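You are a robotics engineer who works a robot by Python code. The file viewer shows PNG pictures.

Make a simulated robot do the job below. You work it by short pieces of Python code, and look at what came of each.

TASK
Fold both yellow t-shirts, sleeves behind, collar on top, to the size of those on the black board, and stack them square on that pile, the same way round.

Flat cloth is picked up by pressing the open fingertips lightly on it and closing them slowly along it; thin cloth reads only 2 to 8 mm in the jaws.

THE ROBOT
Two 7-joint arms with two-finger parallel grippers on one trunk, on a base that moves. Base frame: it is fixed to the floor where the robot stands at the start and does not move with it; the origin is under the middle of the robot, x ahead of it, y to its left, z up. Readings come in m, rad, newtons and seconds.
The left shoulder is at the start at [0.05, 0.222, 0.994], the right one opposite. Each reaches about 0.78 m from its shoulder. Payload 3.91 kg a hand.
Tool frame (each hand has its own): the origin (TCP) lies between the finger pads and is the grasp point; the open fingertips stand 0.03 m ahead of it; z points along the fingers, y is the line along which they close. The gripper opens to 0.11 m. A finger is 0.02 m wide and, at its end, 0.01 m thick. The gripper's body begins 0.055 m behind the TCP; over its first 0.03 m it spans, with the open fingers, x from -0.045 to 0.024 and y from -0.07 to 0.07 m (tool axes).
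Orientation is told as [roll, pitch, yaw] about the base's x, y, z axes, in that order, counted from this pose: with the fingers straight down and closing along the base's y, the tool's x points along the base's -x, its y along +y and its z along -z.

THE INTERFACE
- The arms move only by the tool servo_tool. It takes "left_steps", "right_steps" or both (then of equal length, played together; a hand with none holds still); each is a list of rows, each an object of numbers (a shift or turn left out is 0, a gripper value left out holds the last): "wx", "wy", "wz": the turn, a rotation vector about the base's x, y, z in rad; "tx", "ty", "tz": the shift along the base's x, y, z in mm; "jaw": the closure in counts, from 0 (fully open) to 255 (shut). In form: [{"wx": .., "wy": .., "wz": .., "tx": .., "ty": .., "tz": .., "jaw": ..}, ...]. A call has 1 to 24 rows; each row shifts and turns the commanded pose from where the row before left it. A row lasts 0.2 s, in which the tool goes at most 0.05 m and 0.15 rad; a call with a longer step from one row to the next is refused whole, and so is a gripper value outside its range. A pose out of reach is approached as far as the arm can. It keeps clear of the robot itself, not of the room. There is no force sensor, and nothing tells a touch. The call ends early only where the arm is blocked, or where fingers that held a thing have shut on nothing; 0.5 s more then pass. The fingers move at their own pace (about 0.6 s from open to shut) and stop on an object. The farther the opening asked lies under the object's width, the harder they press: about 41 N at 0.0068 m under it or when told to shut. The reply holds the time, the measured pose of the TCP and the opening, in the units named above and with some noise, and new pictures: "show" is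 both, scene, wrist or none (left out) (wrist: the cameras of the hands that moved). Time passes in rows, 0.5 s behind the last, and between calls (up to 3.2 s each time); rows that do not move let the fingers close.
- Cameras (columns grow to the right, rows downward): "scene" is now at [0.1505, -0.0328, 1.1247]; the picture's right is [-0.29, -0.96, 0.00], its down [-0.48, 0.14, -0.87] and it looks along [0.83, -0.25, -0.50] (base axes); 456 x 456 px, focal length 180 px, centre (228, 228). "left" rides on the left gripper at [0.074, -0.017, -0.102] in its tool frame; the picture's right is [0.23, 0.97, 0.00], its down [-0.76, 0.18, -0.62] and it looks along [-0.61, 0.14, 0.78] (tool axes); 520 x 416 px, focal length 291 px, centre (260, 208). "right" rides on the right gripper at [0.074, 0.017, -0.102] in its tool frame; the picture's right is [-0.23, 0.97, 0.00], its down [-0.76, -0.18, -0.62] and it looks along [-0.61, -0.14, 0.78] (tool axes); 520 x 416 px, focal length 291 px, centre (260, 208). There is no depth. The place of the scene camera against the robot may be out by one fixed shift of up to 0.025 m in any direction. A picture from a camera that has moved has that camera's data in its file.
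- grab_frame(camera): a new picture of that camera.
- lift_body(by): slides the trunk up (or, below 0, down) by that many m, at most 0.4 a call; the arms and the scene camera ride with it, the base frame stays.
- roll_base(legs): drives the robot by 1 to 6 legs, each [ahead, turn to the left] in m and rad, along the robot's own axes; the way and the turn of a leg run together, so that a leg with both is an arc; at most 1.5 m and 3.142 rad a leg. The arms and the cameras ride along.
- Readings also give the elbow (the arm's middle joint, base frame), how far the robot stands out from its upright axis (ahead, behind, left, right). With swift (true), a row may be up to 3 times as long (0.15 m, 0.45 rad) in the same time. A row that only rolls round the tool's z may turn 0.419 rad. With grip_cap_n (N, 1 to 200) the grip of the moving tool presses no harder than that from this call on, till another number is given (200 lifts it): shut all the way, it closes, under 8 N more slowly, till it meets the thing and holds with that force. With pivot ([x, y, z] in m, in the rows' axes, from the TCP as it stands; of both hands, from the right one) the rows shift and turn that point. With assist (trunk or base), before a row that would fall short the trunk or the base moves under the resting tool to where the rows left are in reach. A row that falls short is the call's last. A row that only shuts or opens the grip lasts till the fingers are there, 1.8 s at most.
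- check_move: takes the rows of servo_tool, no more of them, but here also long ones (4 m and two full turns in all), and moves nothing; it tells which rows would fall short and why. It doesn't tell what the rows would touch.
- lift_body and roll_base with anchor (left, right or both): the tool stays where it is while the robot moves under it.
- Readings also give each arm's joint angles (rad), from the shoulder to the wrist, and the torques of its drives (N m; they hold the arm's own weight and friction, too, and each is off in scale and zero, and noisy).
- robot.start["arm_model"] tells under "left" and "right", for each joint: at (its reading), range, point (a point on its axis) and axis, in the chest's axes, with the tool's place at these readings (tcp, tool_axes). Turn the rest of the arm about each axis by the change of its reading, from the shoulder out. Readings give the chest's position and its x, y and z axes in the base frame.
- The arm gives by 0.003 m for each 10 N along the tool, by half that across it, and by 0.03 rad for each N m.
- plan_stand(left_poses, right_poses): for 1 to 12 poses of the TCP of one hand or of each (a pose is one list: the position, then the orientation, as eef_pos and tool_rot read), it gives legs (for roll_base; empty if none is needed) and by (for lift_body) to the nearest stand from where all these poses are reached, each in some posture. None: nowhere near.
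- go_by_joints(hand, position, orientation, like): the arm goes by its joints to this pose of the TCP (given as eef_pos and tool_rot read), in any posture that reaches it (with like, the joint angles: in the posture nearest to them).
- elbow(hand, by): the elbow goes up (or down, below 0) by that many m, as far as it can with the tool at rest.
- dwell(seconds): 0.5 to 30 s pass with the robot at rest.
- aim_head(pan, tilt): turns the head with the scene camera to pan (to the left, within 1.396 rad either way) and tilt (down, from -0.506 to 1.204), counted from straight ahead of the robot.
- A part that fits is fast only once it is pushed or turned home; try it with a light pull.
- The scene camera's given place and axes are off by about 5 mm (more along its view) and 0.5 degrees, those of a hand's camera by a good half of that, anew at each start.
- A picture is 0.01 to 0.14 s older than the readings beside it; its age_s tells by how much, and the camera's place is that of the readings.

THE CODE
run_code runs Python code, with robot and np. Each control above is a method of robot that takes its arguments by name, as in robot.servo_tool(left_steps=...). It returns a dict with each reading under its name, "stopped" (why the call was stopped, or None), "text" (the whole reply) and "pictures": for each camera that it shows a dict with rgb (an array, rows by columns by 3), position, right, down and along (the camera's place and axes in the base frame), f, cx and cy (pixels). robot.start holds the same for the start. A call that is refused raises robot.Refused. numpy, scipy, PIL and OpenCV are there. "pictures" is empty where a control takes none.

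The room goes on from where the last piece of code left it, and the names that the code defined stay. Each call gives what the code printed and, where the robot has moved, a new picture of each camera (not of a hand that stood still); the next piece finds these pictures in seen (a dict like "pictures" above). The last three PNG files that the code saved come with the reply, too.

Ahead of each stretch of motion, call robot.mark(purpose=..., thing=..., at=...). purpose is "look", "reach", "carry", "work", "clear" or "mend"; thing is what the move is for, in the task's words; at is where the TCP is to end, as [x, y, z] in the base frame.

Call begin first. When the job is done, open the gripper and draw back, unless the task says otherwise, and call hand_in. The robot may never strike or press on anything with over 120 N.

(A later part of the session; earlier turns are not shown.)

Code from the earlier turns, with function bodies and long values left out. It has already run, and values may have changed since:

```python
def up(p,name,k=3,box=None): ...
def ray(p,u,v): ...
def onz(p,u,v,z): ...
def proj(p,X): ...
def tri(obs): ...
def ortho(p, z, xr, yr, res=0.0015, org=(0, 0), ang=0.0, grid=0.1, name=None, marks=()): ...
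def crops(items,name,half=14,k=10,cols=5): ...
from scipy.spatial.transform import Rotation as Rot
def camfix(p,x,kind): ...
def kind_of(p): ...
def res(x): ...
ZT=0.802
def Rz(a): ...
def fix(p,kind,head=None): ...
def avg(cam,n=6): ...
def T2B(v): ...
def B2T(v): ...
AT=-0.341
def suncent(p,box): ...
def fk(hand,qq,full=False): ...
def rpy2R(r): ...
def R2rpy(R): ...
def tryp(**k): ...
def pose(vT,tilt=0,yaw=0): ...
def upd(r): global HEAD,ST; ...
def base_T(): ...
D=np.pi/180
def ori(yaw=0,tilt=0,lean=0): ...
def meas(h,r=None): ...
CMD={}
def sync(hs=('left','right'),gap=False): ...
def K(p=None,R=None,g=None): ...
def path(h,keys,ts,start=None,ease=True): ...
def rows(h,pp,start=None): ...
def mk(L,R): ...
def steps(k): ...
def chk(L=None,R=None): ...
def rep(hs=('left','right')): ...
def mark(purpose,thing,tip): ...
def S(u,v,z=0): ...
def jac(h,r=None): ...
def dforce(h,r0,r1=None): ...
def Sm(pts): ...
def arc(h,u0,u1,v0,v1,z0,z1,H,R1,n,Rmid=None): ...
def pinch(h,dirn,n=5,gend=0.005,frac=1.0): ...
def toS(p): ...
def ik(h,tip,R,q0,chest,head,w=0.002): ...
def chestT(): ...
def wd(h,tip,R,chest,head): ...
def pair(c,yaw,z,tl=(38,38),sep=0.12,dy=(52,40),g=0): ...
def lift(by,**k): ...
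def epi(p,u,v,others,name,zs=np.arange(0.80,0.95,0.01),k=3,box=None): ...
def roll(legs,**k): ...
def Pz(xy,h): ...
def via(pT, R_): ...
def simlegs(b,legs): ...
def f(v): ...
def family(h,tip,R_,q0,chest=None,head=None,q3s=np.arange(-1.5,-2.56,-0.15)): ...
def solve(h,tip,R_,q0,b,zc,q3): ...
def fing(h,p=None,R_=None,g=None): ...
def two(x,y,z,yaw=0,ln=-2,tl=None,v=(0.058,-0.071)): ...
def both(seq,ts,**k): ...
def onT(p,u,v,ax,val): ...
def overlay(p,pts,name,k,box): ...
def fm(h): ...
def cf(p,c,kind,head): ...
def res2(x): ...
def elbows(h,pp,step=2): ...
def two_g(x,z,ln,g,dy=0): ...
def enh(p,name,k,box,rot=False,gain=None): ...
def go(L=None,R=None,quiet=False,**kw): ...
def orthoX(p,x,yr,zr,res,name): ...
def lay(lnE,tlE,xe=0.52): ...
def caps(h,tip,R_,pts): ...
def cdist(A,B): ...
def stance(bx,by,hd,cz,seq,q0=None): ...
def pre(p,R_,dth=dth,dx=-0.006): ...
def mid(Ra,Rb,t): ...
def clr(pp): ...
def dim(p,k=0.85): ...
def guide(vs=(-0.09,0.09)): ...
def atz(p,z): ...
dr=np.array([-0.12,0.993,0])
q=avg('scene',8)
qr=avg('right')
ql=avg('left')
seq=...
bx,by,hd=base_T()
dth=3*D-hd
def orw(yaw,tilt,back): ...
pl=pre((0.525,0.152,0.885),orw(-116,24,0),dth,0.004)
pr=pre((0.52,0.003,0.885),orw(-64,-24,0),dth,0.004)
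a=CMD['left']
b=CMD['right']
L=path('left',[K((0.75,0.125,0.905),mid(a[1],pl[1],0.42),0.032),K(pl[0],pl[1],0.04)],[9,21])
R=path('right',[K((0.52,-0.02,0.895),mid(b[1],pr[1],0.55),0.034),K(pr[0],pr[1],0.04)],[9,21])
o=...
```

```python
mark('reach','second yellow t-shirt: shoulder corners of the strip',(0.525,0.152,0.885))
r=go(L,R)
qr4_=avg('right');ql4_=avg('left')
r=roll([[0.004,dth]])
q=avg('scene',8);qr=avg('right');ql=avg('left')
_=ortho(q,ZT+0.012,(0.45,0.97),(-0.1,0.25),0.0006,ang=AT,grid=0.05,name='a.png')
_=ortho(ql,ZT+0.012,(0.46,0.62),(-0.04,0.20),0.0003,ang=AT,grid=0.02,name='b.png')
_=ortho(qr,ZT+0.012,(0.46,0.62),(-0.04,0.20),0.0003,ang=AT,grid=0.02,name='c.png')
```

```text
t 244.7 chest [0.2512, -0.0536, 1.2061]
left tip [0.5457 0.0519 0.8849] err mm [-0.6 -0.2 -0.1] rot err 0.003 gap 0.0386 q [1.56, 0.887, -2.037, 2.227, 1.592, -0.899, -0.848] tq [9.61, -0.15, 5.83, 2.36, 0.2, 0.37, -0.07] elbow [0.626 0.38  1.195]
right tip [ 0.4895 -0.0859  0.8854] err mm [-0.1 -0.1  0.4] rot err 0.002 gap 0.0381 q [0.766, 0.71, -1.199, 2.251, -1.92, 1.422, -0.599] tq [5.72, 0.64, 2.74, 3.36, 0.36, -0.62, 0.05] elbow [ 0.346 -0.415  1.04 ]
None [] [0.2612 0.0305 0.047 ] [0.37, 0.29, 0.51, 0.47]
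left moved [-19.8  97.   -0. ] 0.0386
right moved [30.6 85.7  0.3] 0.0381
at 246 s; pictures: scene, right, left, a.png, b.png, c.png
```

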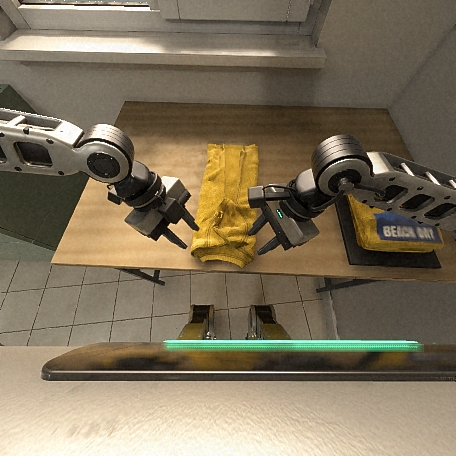

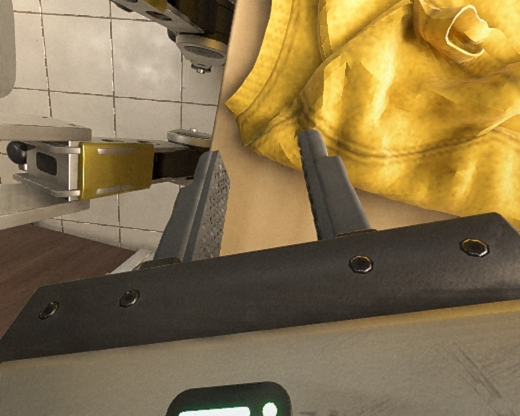

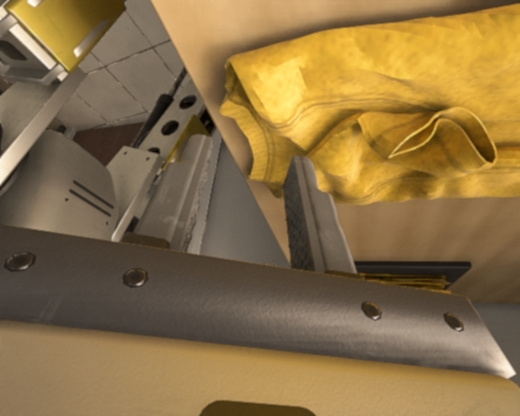

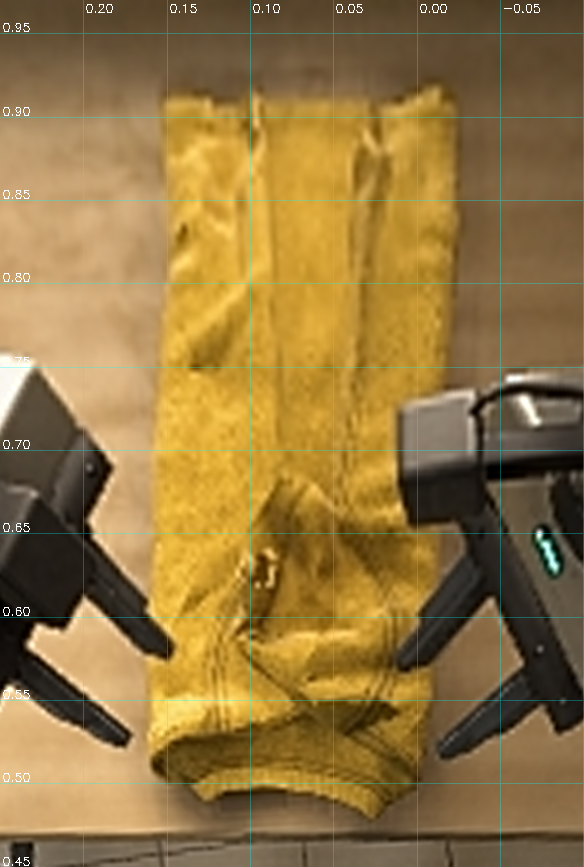

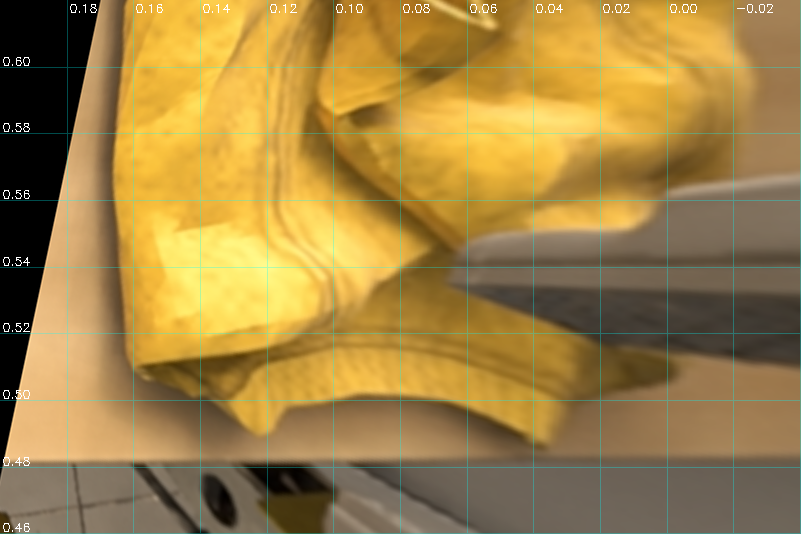

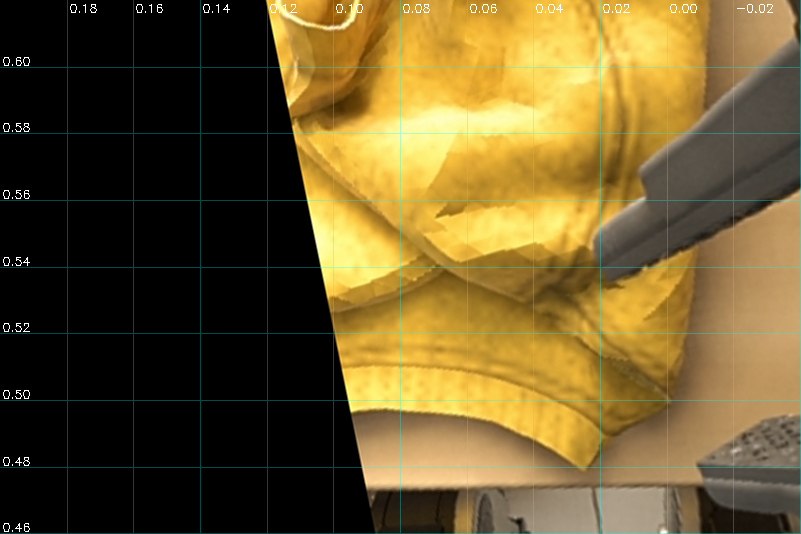

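```python
Rl=orw(-116,24,0);Rr=orw(-64,-24,0)
pl_=np.array([0.531,0.1425,ZT+0.0043]);pr_=np.array([0.526,0.016,ZT+0.0043])
L=path('left',[K(pl_+[-0.002,0.003,0.032],Rl,0.042),K(pl_+[0,0,0.008],Rl,0.042),K(pl_,Rl,0.042)],[3,6,8])
R=path('right',[K(pr_+[-0.002,-0.004,0.032],Rr,0.042),K(pr_+[0,0,0.008],Rr,0.042),K(pr_,Rr,0.042)],[3,6,8])
print(clr(L),clr(R),steps(mk(L,R)))
mark('reach','second yellow t-shirt: shoulder corners of the strip',pl_)
r=go(L,R)
qr=avg('right');ql=avg('left')
enh(ql,'b.png',2,(0,0,520,300),rot=True,gain=0.95);enh(qr,'c.png',2,(0,0,520,300),rot=True,gain=0.95)
```

```text
64 63 {'left_steps': (np.float64(18.5), np.float64(0.005), 8), 'right_steps': (np.float64(19.2), np.float64(0.004), 8)}
t 248.2 chest [0.2545, -0.0554, 1.2063]
left tip [0.531  0.1425 0.8075] err mm [ 0.  -0.   1.2] rot err 0.005 gap 0.0417 q [1.367, 0.787, -2.084, 2.054, 1.445, -0.77, -0.86] tq [9.19, 0.58, 5.01, 1.95, -0.02, 0.21, -0.11] elbow [0.505 0.466 1.152]
right tip [0.5263 0.0161 0.8075] err mm [0.3 0.1 1.2] rot err 0.003 gap 0.0409 q [0.663, 0.641, -1.299, 2.046, -2.063, 1.281, -0.726] tq [5.06, 0.23, 1.71, 4.13, 0.19, -0.47, 0.11] elbow [ 0.484 -0.342  1.013]
at 248 s; pictures: scene, right, left, b.png, c.png
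```

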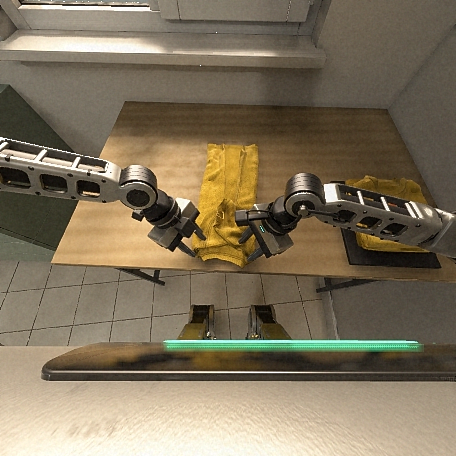

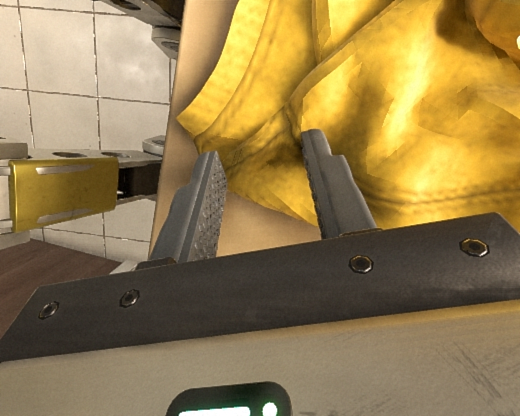

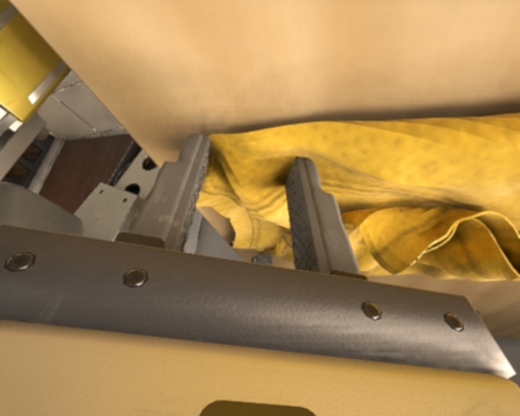

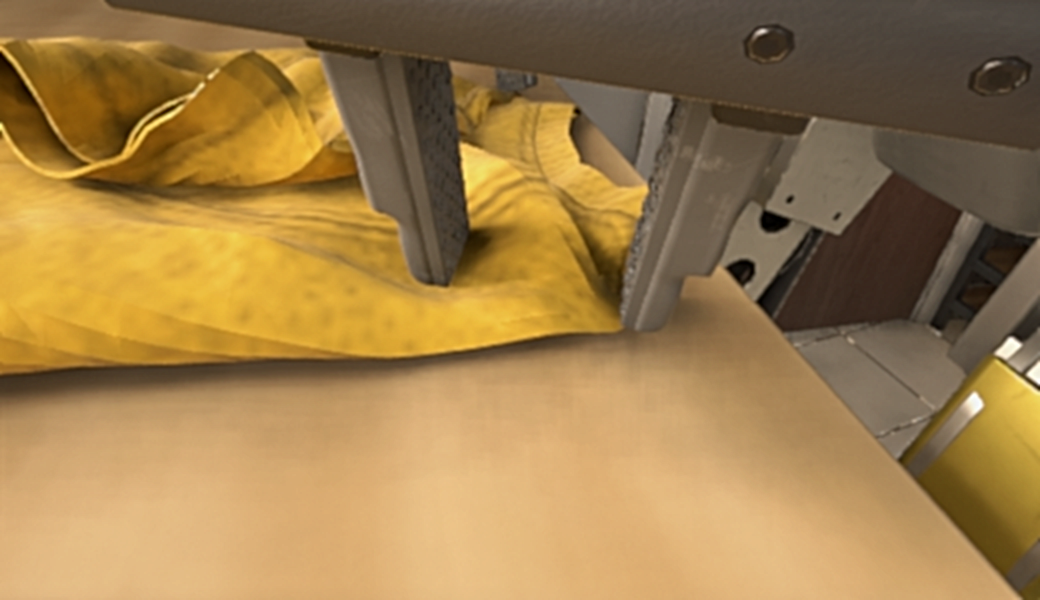

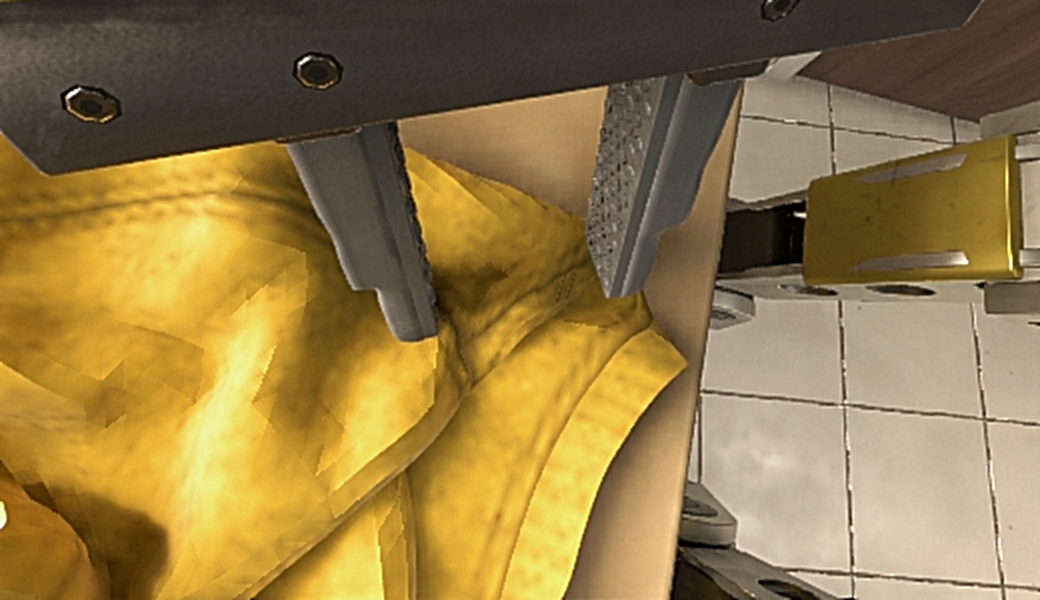

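```python
L=pinch('left',Rl[:,1],6,gend=0.006,frac=0.7);R=pinch('right',Rr[:,1],6,gend=0.006,frac=0.7)
print(Rl[:,1],Rr[:,1])
assert Rl[0,1]>0 and Rr[0,1]>0
r=go(L,R)
q=avg('scene');qr=avg('right');ql=avg('left')
enh(ql,'b.png',2,(0,0,520,300),rot=True,gain=0.95);enh(qr,'c.png',2,(0,0,520,300),rot=True,gain=0.95)
_=ortho(q,ZT+0.012,(0.45,0.97),(-0.1,0.25),0.0006,ang=AT,grid=0.05,name='a.png')
```

```text
[ 0.8988 -0.4384  0.    ] [0.8988 0.4384 0.    ]
t 255.4 chest [0.2546, -0.0553, 1.2056]
left tip [0.542  0.1371 0.8079] err mm [-0.3  0.1  1.6] rot err 0.004 gap 0.0053 q [1.388, 0.752, -2.086, 2.014, 1.496, -0.764, -0.885] tq [10.1, 0.66, 5.28, 2.02, 0.01, 0.12, -0.12] elbow [0.513 0.458 1.154]
right tip [0.5362 0.022  0.8076] err mm [-1.1  0.5  1.3] rot err 0.006 gap 0.005 q [0.679, 0.616, -1.292, 2.012, -2.053, 1.285, -0.735] tq [5.31, 0.52, 2.08, 3.38, 0.06, -0.29, 0.07] elbow [ 0.489 -0.336  1.011]
at 255 s; pictures: scene, right, left, b.png, c.png, a.png
```

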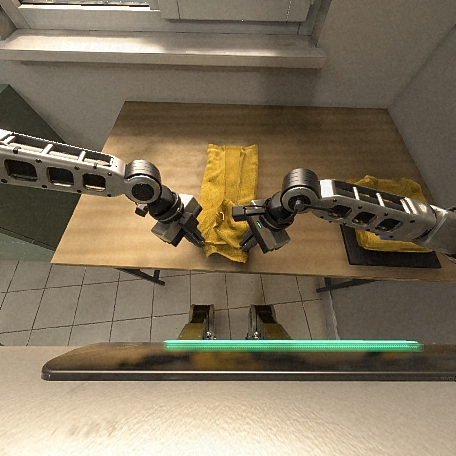

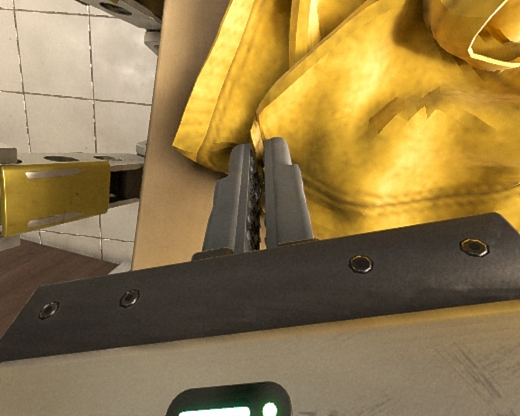

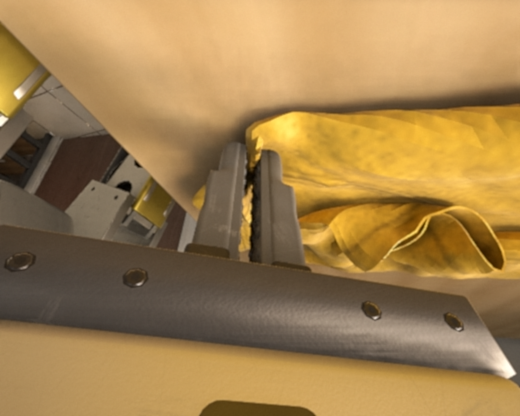

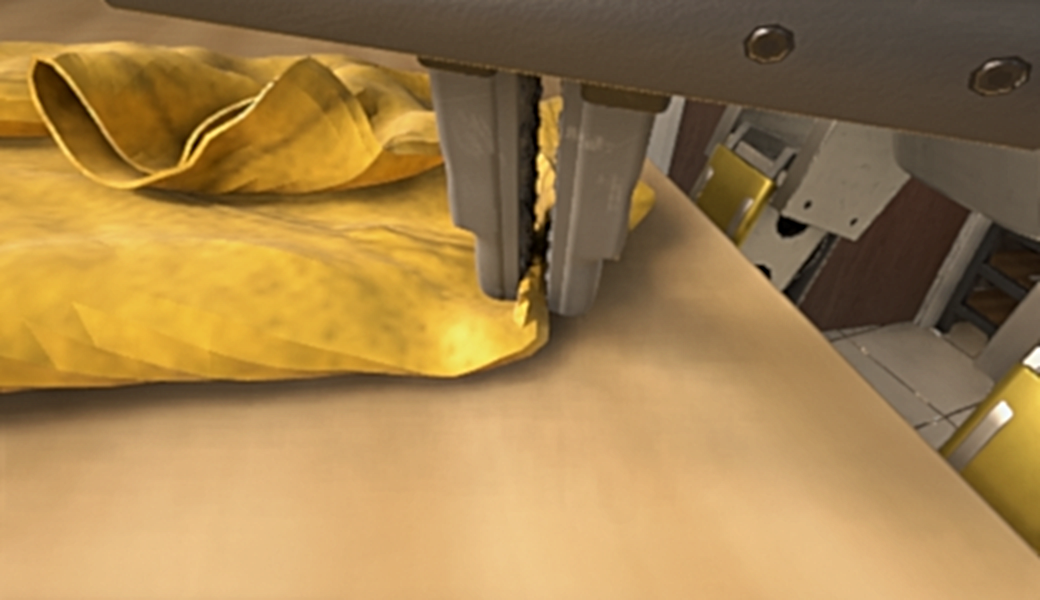

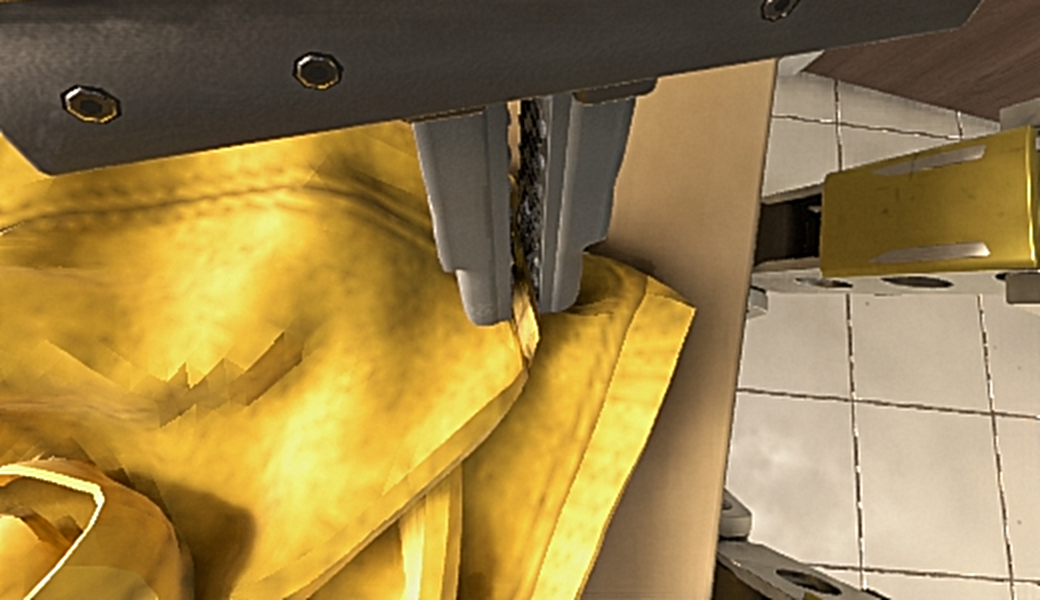

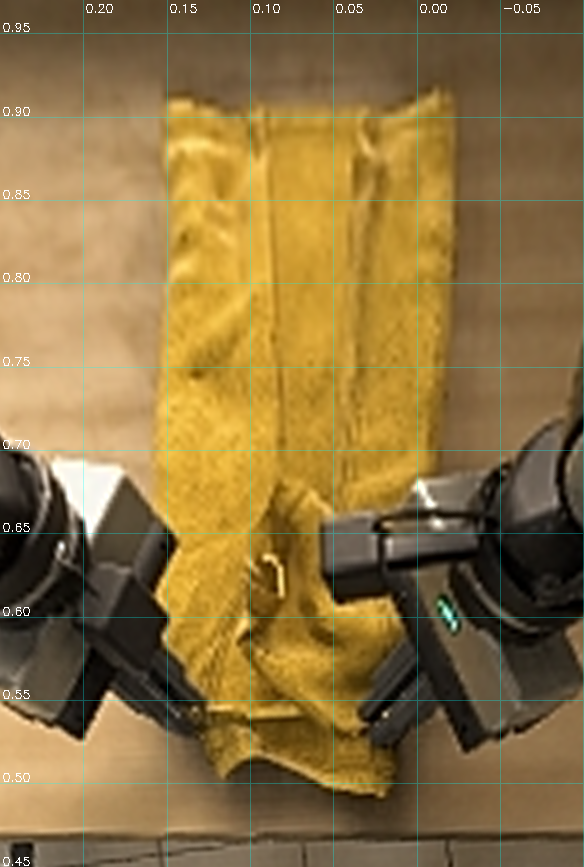

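```python
L=path('left',[K((0.541,0.138,ZT+0.06),orw(-114,25,-4),0),K((0.537,0.138,ZT+0.175),orw(-108,27,-5),0)],[4,10])
R=path('right',[K((0.538,0.019,ZT+0.06),orw(-66,-25,-4),0),K((0.537,0.014,ZT+0.175),orw(-72,-27,-5),0)],[4,10])
mark('work','second yellow t-shirt: fold the top half over to the hem',L[-1][0])
r=go(L,R)
q=avg('scene');qr=avg('right');ql=avg('left')
enh(ql,'b.png',2,(0,0,520,330),gain=0.95);enh(qr,'c.png',2,(0,0,520,330),gain=0.95)
enh(q,'a.png',6,(150,130,310,280))
```

```text
t 257.9 chest [0.255, -0.0554, 1.2077]
left tip [0.536  0.1384 0.9773] err mm [-1.   0.4  0.3] rot err 0.004 gap 0.005 q [1.717, 0.995, -1.871, 2.386, 1.688, -0.976, -0.639] tq [8.95, -0.75, 6.18, 0.76, 0.23, 0.35, -0.17] elbow [0.464 0.504 1.228]
right tip [0.5367 0.0138 0.9777] err mm [-0.3 -0.2  0.7] rot err 0.005 gap 0.0048 q [0.92, 0.661, -1.044, 2.374, -1.808, 1.538, -0.337] tq [6.26, -0.31, 2.66, 1.61, 0.1, -0.56, 0.03] elbow [ 0.527 -0.347  1.067]
at 258 s; pictures: scene, right, left, b.png, c.png, a.png
```

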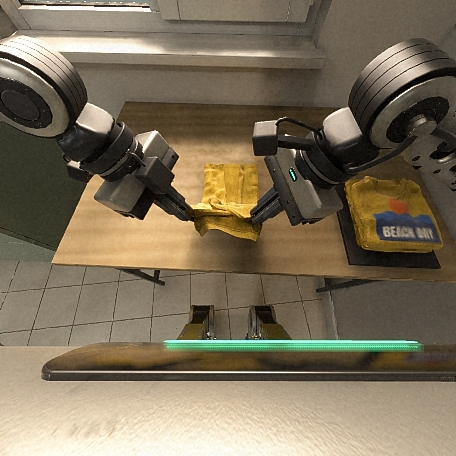

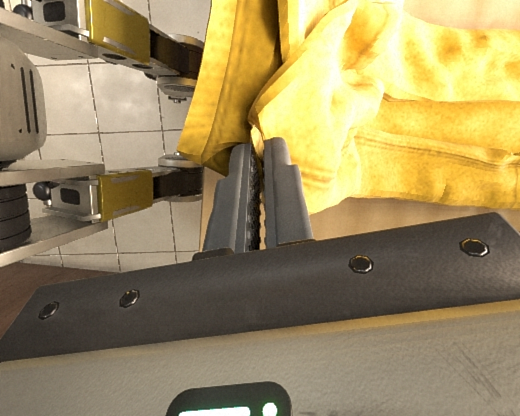

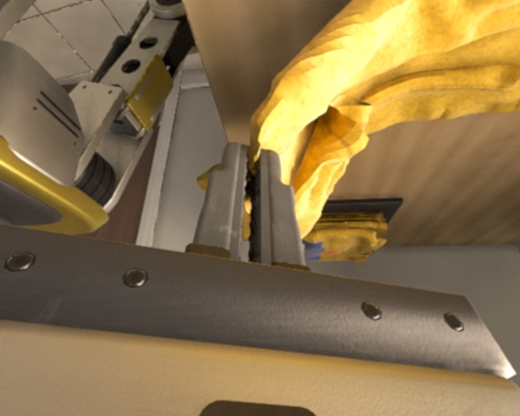

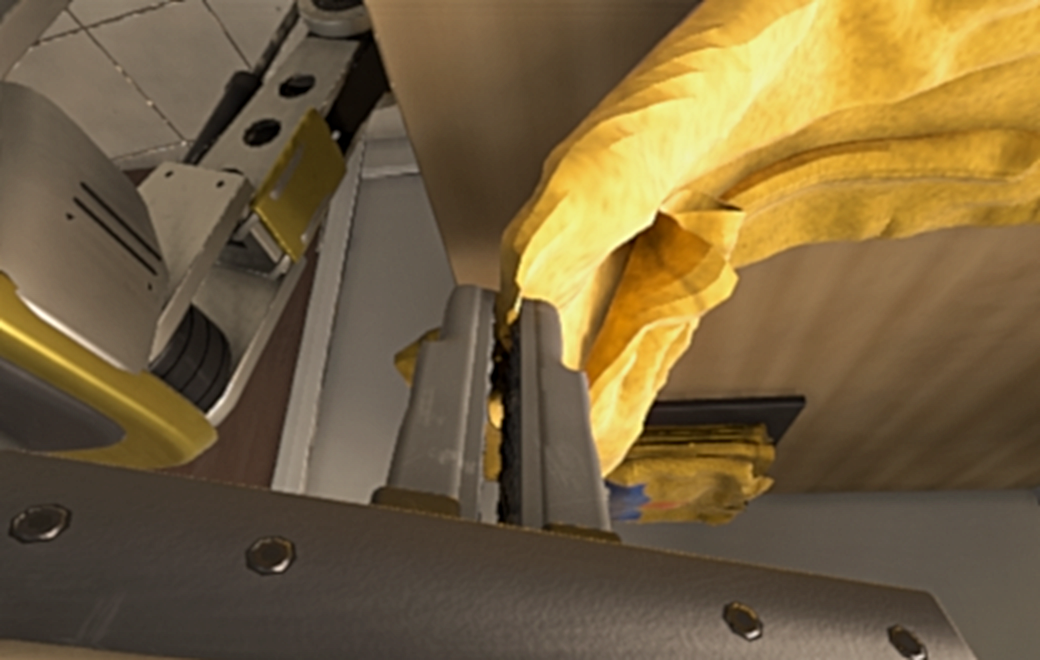

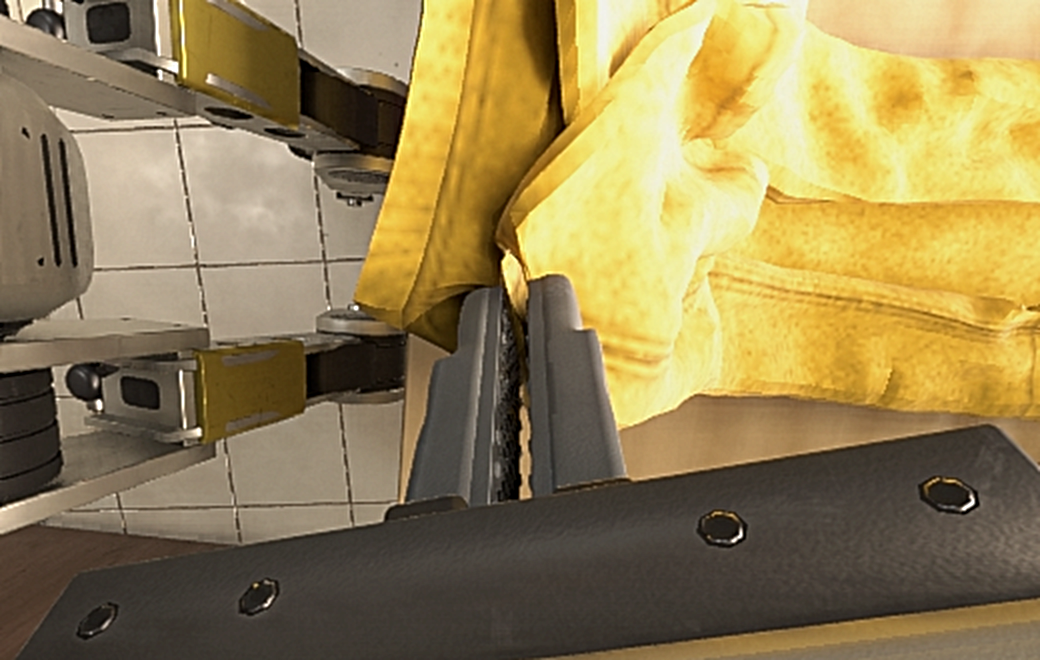

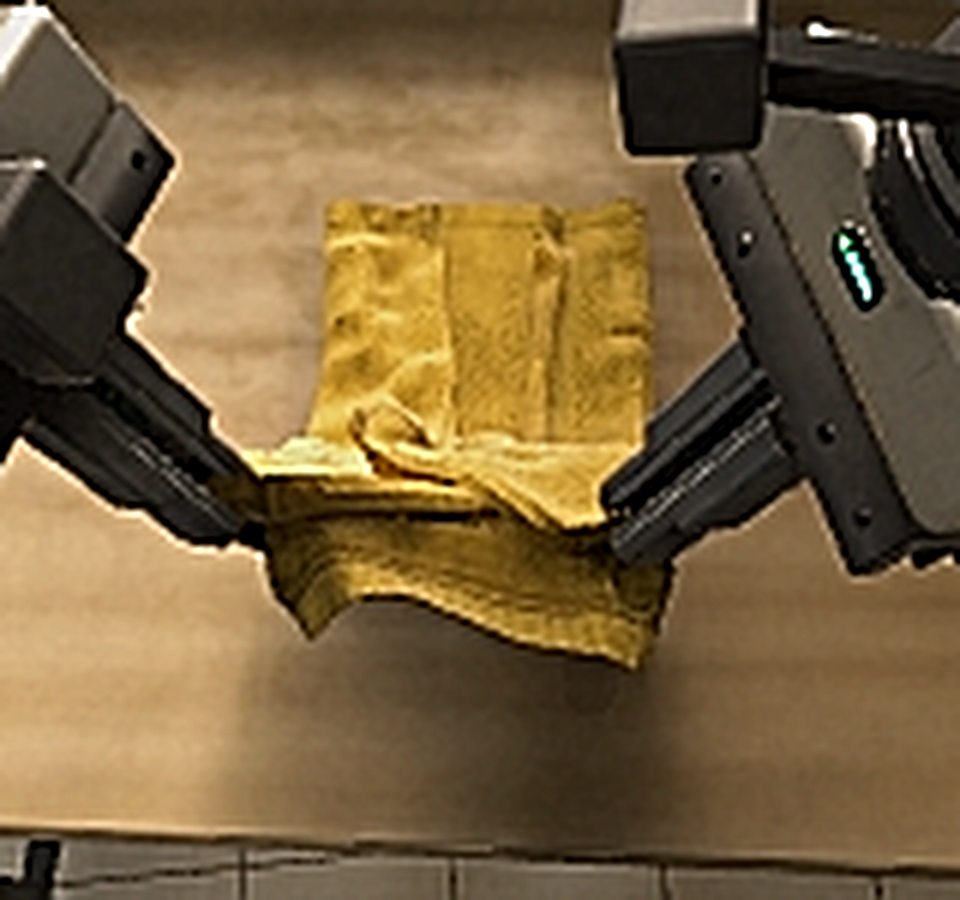

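```python
_=ortho(q,ZT+0.008,(0.55,0.85),(-0.08,0.22),0.0004,ang=AT,grid=0.02,name='a.png')
_=ortho(dim(qr),ZT+0.008,(0.55,0.85),(-0.08,0.22),0.0004,ang=AT,grid=0.02,name='b.png')
for xt in (0.72,0.745):
  for tl_,bk in [(24,20),(30,30),(34,35),(36,42)]:
    seq=[(((0.63,0.136,ZT+0.11),orw(-100,tl_,bk/2)),((0.63,0.012,ZT+0.11),orw(-80,-tl_,bk/2))),(((xt,0.133,ZT+0.03),orw(-94,tl_,bk)),((xt,0.008,ZT+0.03),orw(-86,-tl_,bk)))]
    o,qq=stance(*base_T()[:2],base_T()[2]/D,1.207,seq,{h:np.array(ST[h+'_joint angles']) for h in CMD})
    print(xt,tl_,bk,o[-1],np.round(qq['left'][4:6],2),np.round(qq['right'][4:6],2),clr([(np.array(seq[1][0][0]),seq[1][0][1],0)]),clr([(np.array(seq[1][1][0]),seq[1][1][1],0)]))
```

```text
0.72 24 20 (0.0, 0.53, 1.03, 0.0, 0.52, 1.1, 0.083, -0.25) [ 2.1  -1.28] [-1.66  1.53] 68 60
0.72 30 30 (0.0, 0.56, 0.7, 0.0, 0.55, 0.84, 0.085, -0.23) [ 2.24 -1.49] [-1.54  1.62] 46 36
0.72 34 35 (0.0, 0.58, 0.47, 0.0, 0.56, 0.69, 0.085, -0.22) [ 2.29 -1.62] [-1.48  1.66] 33 23
0.72 36 42 (0.009, 0.6, 0.15, 0.0, 0.58, 0.35, 0.085, -0.18) [ 2.31 -1.79] [-1.46  1.75] 20 10
0.745 24 20 (0.0, 0.55, 0.82, 0.0, 0.54, 0.91, 0.083, -0.23) [ 2.11 -1.35] [-1.66  1.54] 68 60
0.745 30 30 (0.001, 0.59, 0.26, 0.0, 0.57, 0.56, 0.085, -0.2) [ 2.21 -1.64] [-1.55  1.64] 46 36
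0.745 34 35 (0.011, 0.6, 0.14, 0.001, 0.59, 0.24, 0.085, -0.16) [ 2.27 -1.71] [-1.52  1.7 ] 33 23
0.745 36 42 (0.026, 0.62, 0.14, 0.014, 0.61, 0.14, 0.085, -0.16) [ 2.32 -1.75] [-1.48  1.74] 20 10
at 258 s; pictures: a.png, b.png
```

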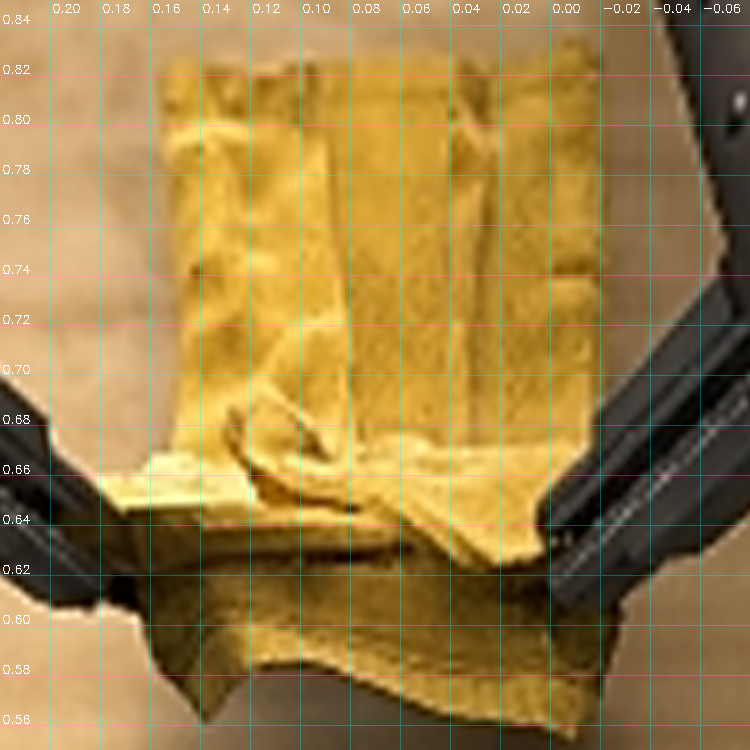

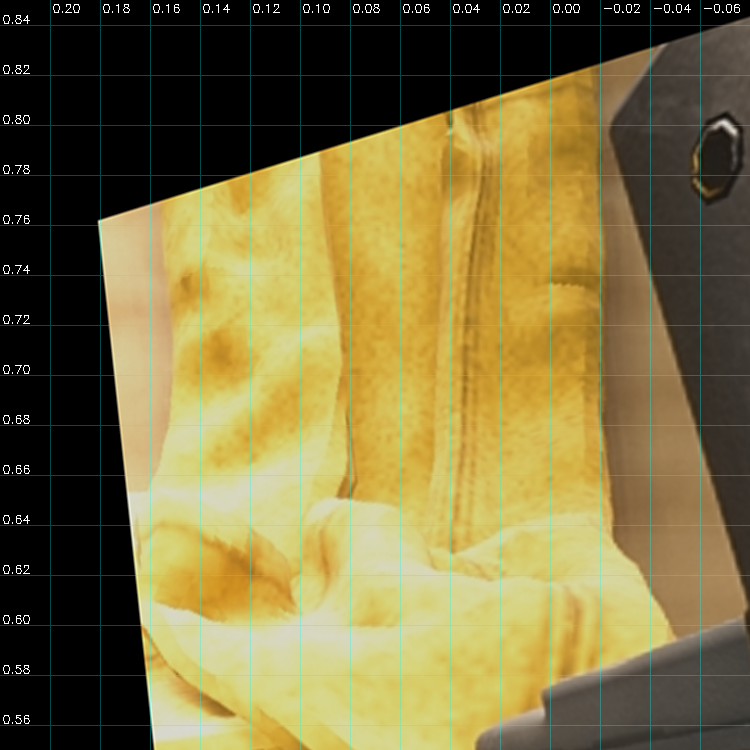

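```python
def pr2(x,z,yw,tl_,bk,cy_=0.070,hw=0.0615): return K((x,cy_+hw,ZT+z),orw(-90-yw,tl_,bk),0),K((x,cy_-hw,ZT+z),orw(-90+yw,-tl_,bk),0)
seq=[pr2(0.455,0.177,12,28,21,0.072),pr2(0.455,0.177,12,28,22,0.072),pr2(0.55,0.172,9,30,24),pr2(0.635,0.105,6,32,29)]
L,R=both(seq,[5,6,11,16])
o,_=stance(*base_T()[:2],base_T()[2]/D,1.207,[((l[0],l[1]),(r_[0],r_[1])) for l,r_ in zip(L,R)],{h:np.array(ST[h+'_joint angles']) for h in CMD})
print([x[6] for x in o],[x[7] for x in o],[x[2] for x in o]);print(steps(mk(L,R)),clr(L),clr(R))
mark('work','second yellow t-shirt: fold the top half over to the hem',(0.715,0.13,ZT+0.03))
r=go(L,R)
q=avg('scene');qr=avg('right');ql=avg('left')
enh(ql,'b.png',2,(0,0,520,330),gain=0.95,rot=True);enh(qr,'c.png',2,(0,0,520,330),gain=0.95,rot=True)
_=ortho(q,ZT+0.008,(0.47,0.85),(-0.08,0.22),0.0004,ang=AT,grid=0.02,name='a.png')
```

```text
[0.084, 0.084, 0.083, 0.083, 0.083, 0.083, 0.083, 0.083, 0.083, 0.083, 0.083, 0.083, 0.083, 0.083, 0.083, 0.083] [-0.35, -0.35, -0.35, -0.35, -0.36, -0.36, -0.36, -0.36, -0.35, -0.35, -0.35, -0.34, -0.33, -0.33, -0.32, -0.31] [2.39, 2.4, 2.4, 2.4, 2.4, 2.38, 2.36, 2.29, 2.19, 2.09, 2.0, 1.91, 1.79, 1.67, 1.56, 1.49]
{'left_steps': (np.float64(27.1), np.float64(0.118), 16), 'right_steps': (np.float64(27.1), np.float64(0.118), 16)} 119 109
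t 261.6 chest [0.2549, -0.0554, 1.2088]
left tip [0.6352 0.1323 0.9066] err mm [ 0.2  0.8 -0.4] rot err 0.004 gap 0.0034 q [1.415, 0.644, -1.822, 1.475, 2.295, -1.248, -0.995] tq [14.56, 0.99, 7.06, 1.53, 0.58, -0.11, -0.01] elbow [0.537 0.431 1.165]
right tip [0.6351 0.0087 0.9061] err mm [ 0.1  0.2 -0.9] rot err 0.002 gap 0.0048 q [0.853, 0.522, -0.995, 1.538, -1.424, 1.567, -0.639] tq [8.25, 0.22, 3.28, 3.58, 0.69, -0.32, 0.1] elbow [ 0.533 -0.311  1.042]
at 262 s; pictures: scene, right, left, b.png, c.png, a.png
```

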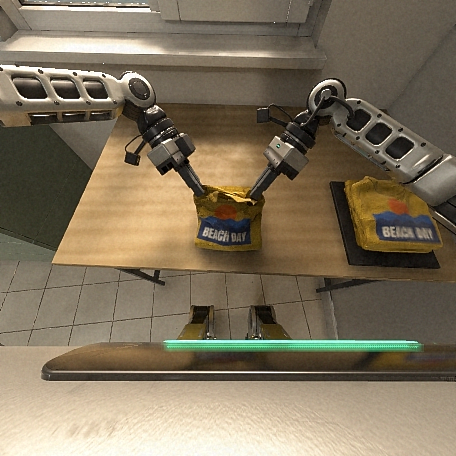

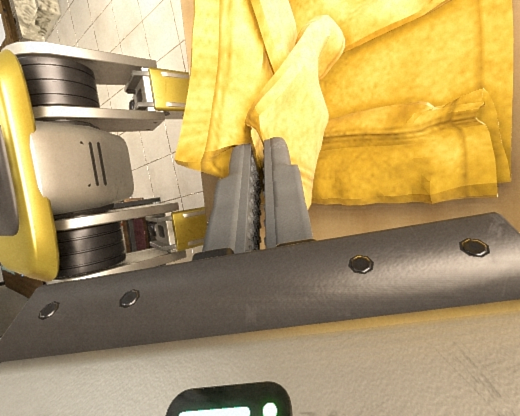

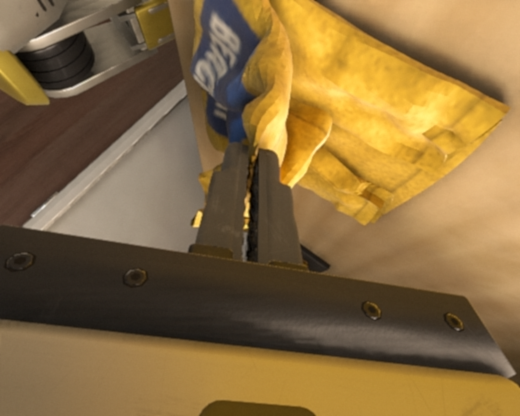

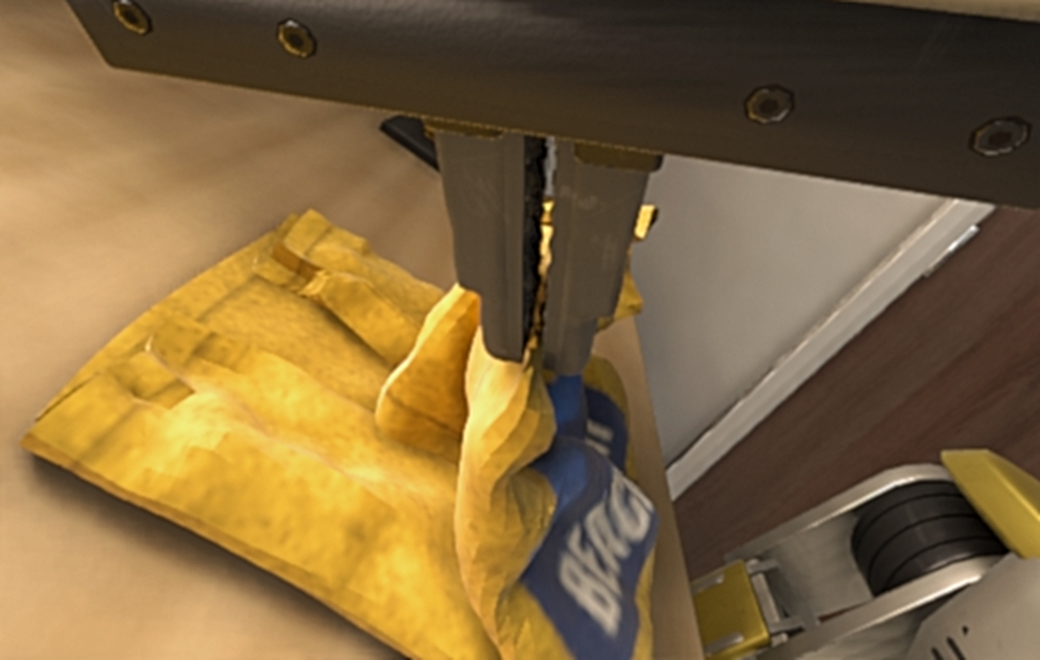

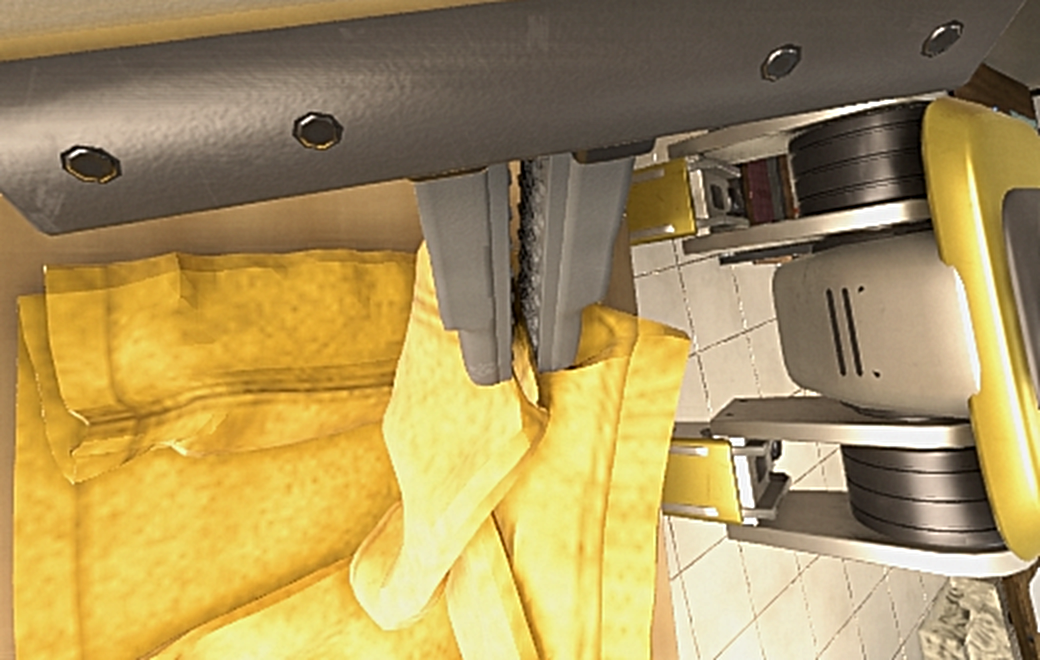

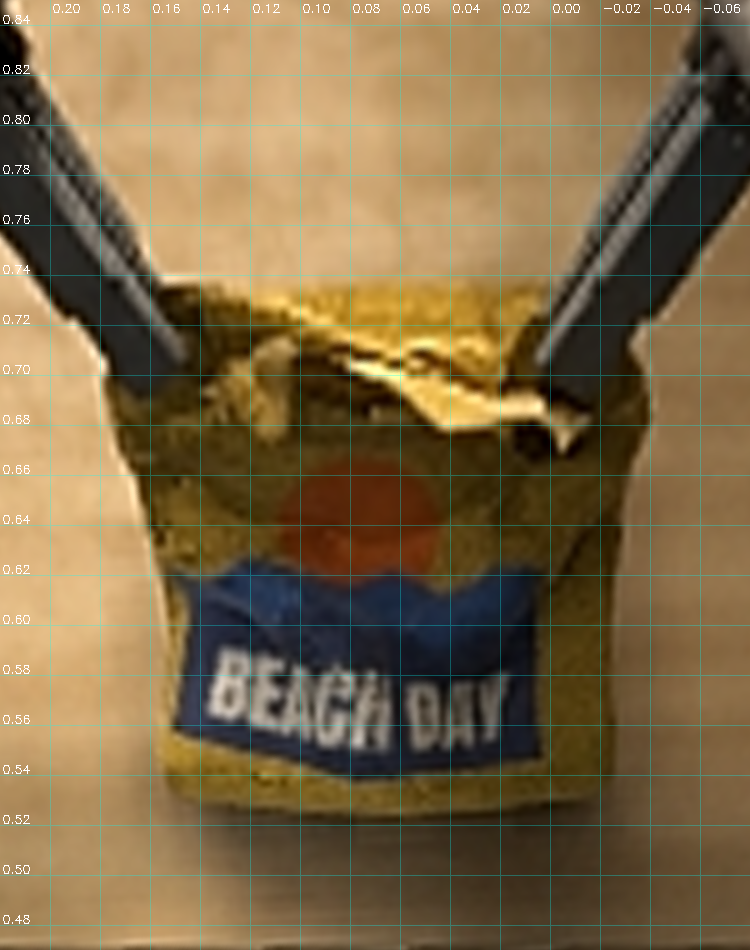

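```python
_=ortho(dim(qr),ZT+0.006,(0.60,0.78),(-0.06,0.2),0.0003,ang=AT,grid=0.02,name='a.png')
_=ortho(dim(ql),ZT+0.006,(0.50,0.78),(-0.06,0.2),0.0003,ang=AT,grid=0.02,name='b.png')
```

```text
at 262 s; pictures: a.png, b.png
```

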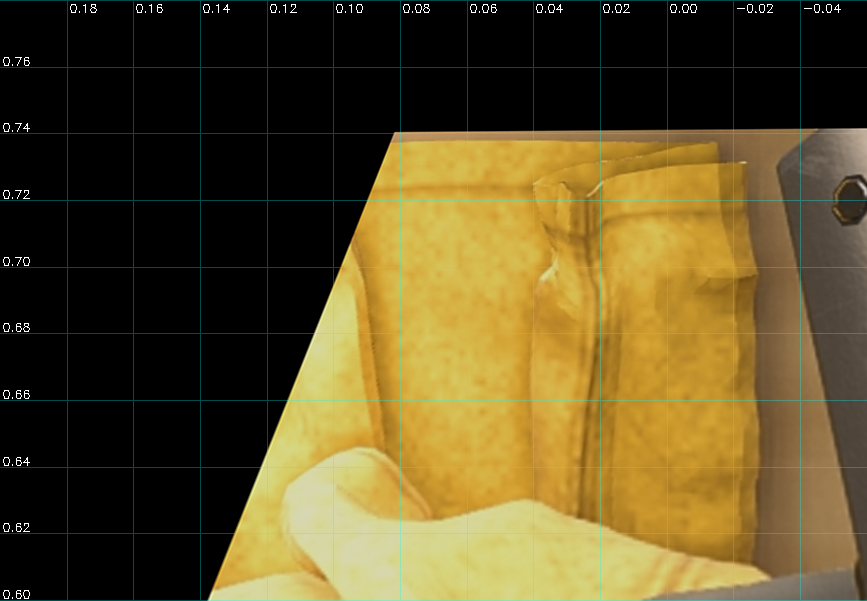

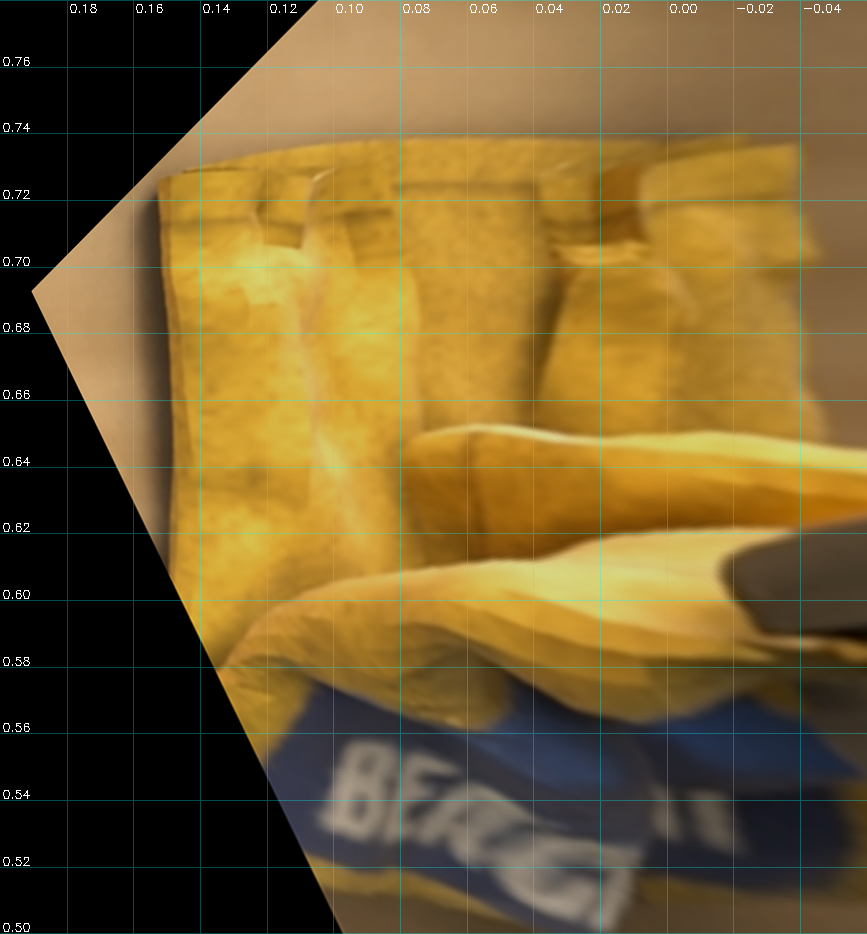

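```python
seq=[pr2(0.675,0.066,5,32,35,0.069),pr2(0.697,0.031,4,32,39,0.068)]
L,R=both(seq,[4,8])
print(steps(mk(L,R)),clr(L),clr(R))
r=go(L,R)
q=avg('scene');qr=avg('right');ql=avg('left')
enh(ql,'b.png',2,(0,0,520,330),gain=0.95,rot=True);enh(qr,'c.png',2,(0,0,520,330),gain=0.95,rot=True)
_=ortho(q,ZT+0.02,(0.47,0.80),(-0.08,0.22),0.0004,ang=AT,grid=0.02,name='a.png')
```

```text
{'left_steps': (np.float64(17.2), np.float64(0.031), 8), 'right_steps': (np.float64(17.2), np.float64(0.031), 8)} 30 20
t 264.0 chest [0.255, -0.0555, 1.2064]
left tip [0.6967 0.1304 0.8323] err mm [-0.3  0.9 -0.7] rot err 0.002 gap 0.0034 q [1.216, 0.216, -1.817, 0.581, 2.403, -1.602, -1.271] tq [16.26, 0.07, 4.87, 0.28, 0.67, -0.63, -0.09] elbow [0.571 0.315 1.1  ]
right tip [0.6964 0.0072 0.8333] err mm [-0.6  0.7  0.3] rot err 0.006 gap 0.0048 q [0.951, 0.237, -1.051, 0.778, -1.403, 1.676, -0.984] tq [9.92, -0.3, 2.23, 3.57, 0.74, 0.23, 0.14] elbow [ 0.566 -0.228  1.044]
at 265 s; pictures: scene, right, left, b.png, c.png, a.png
```

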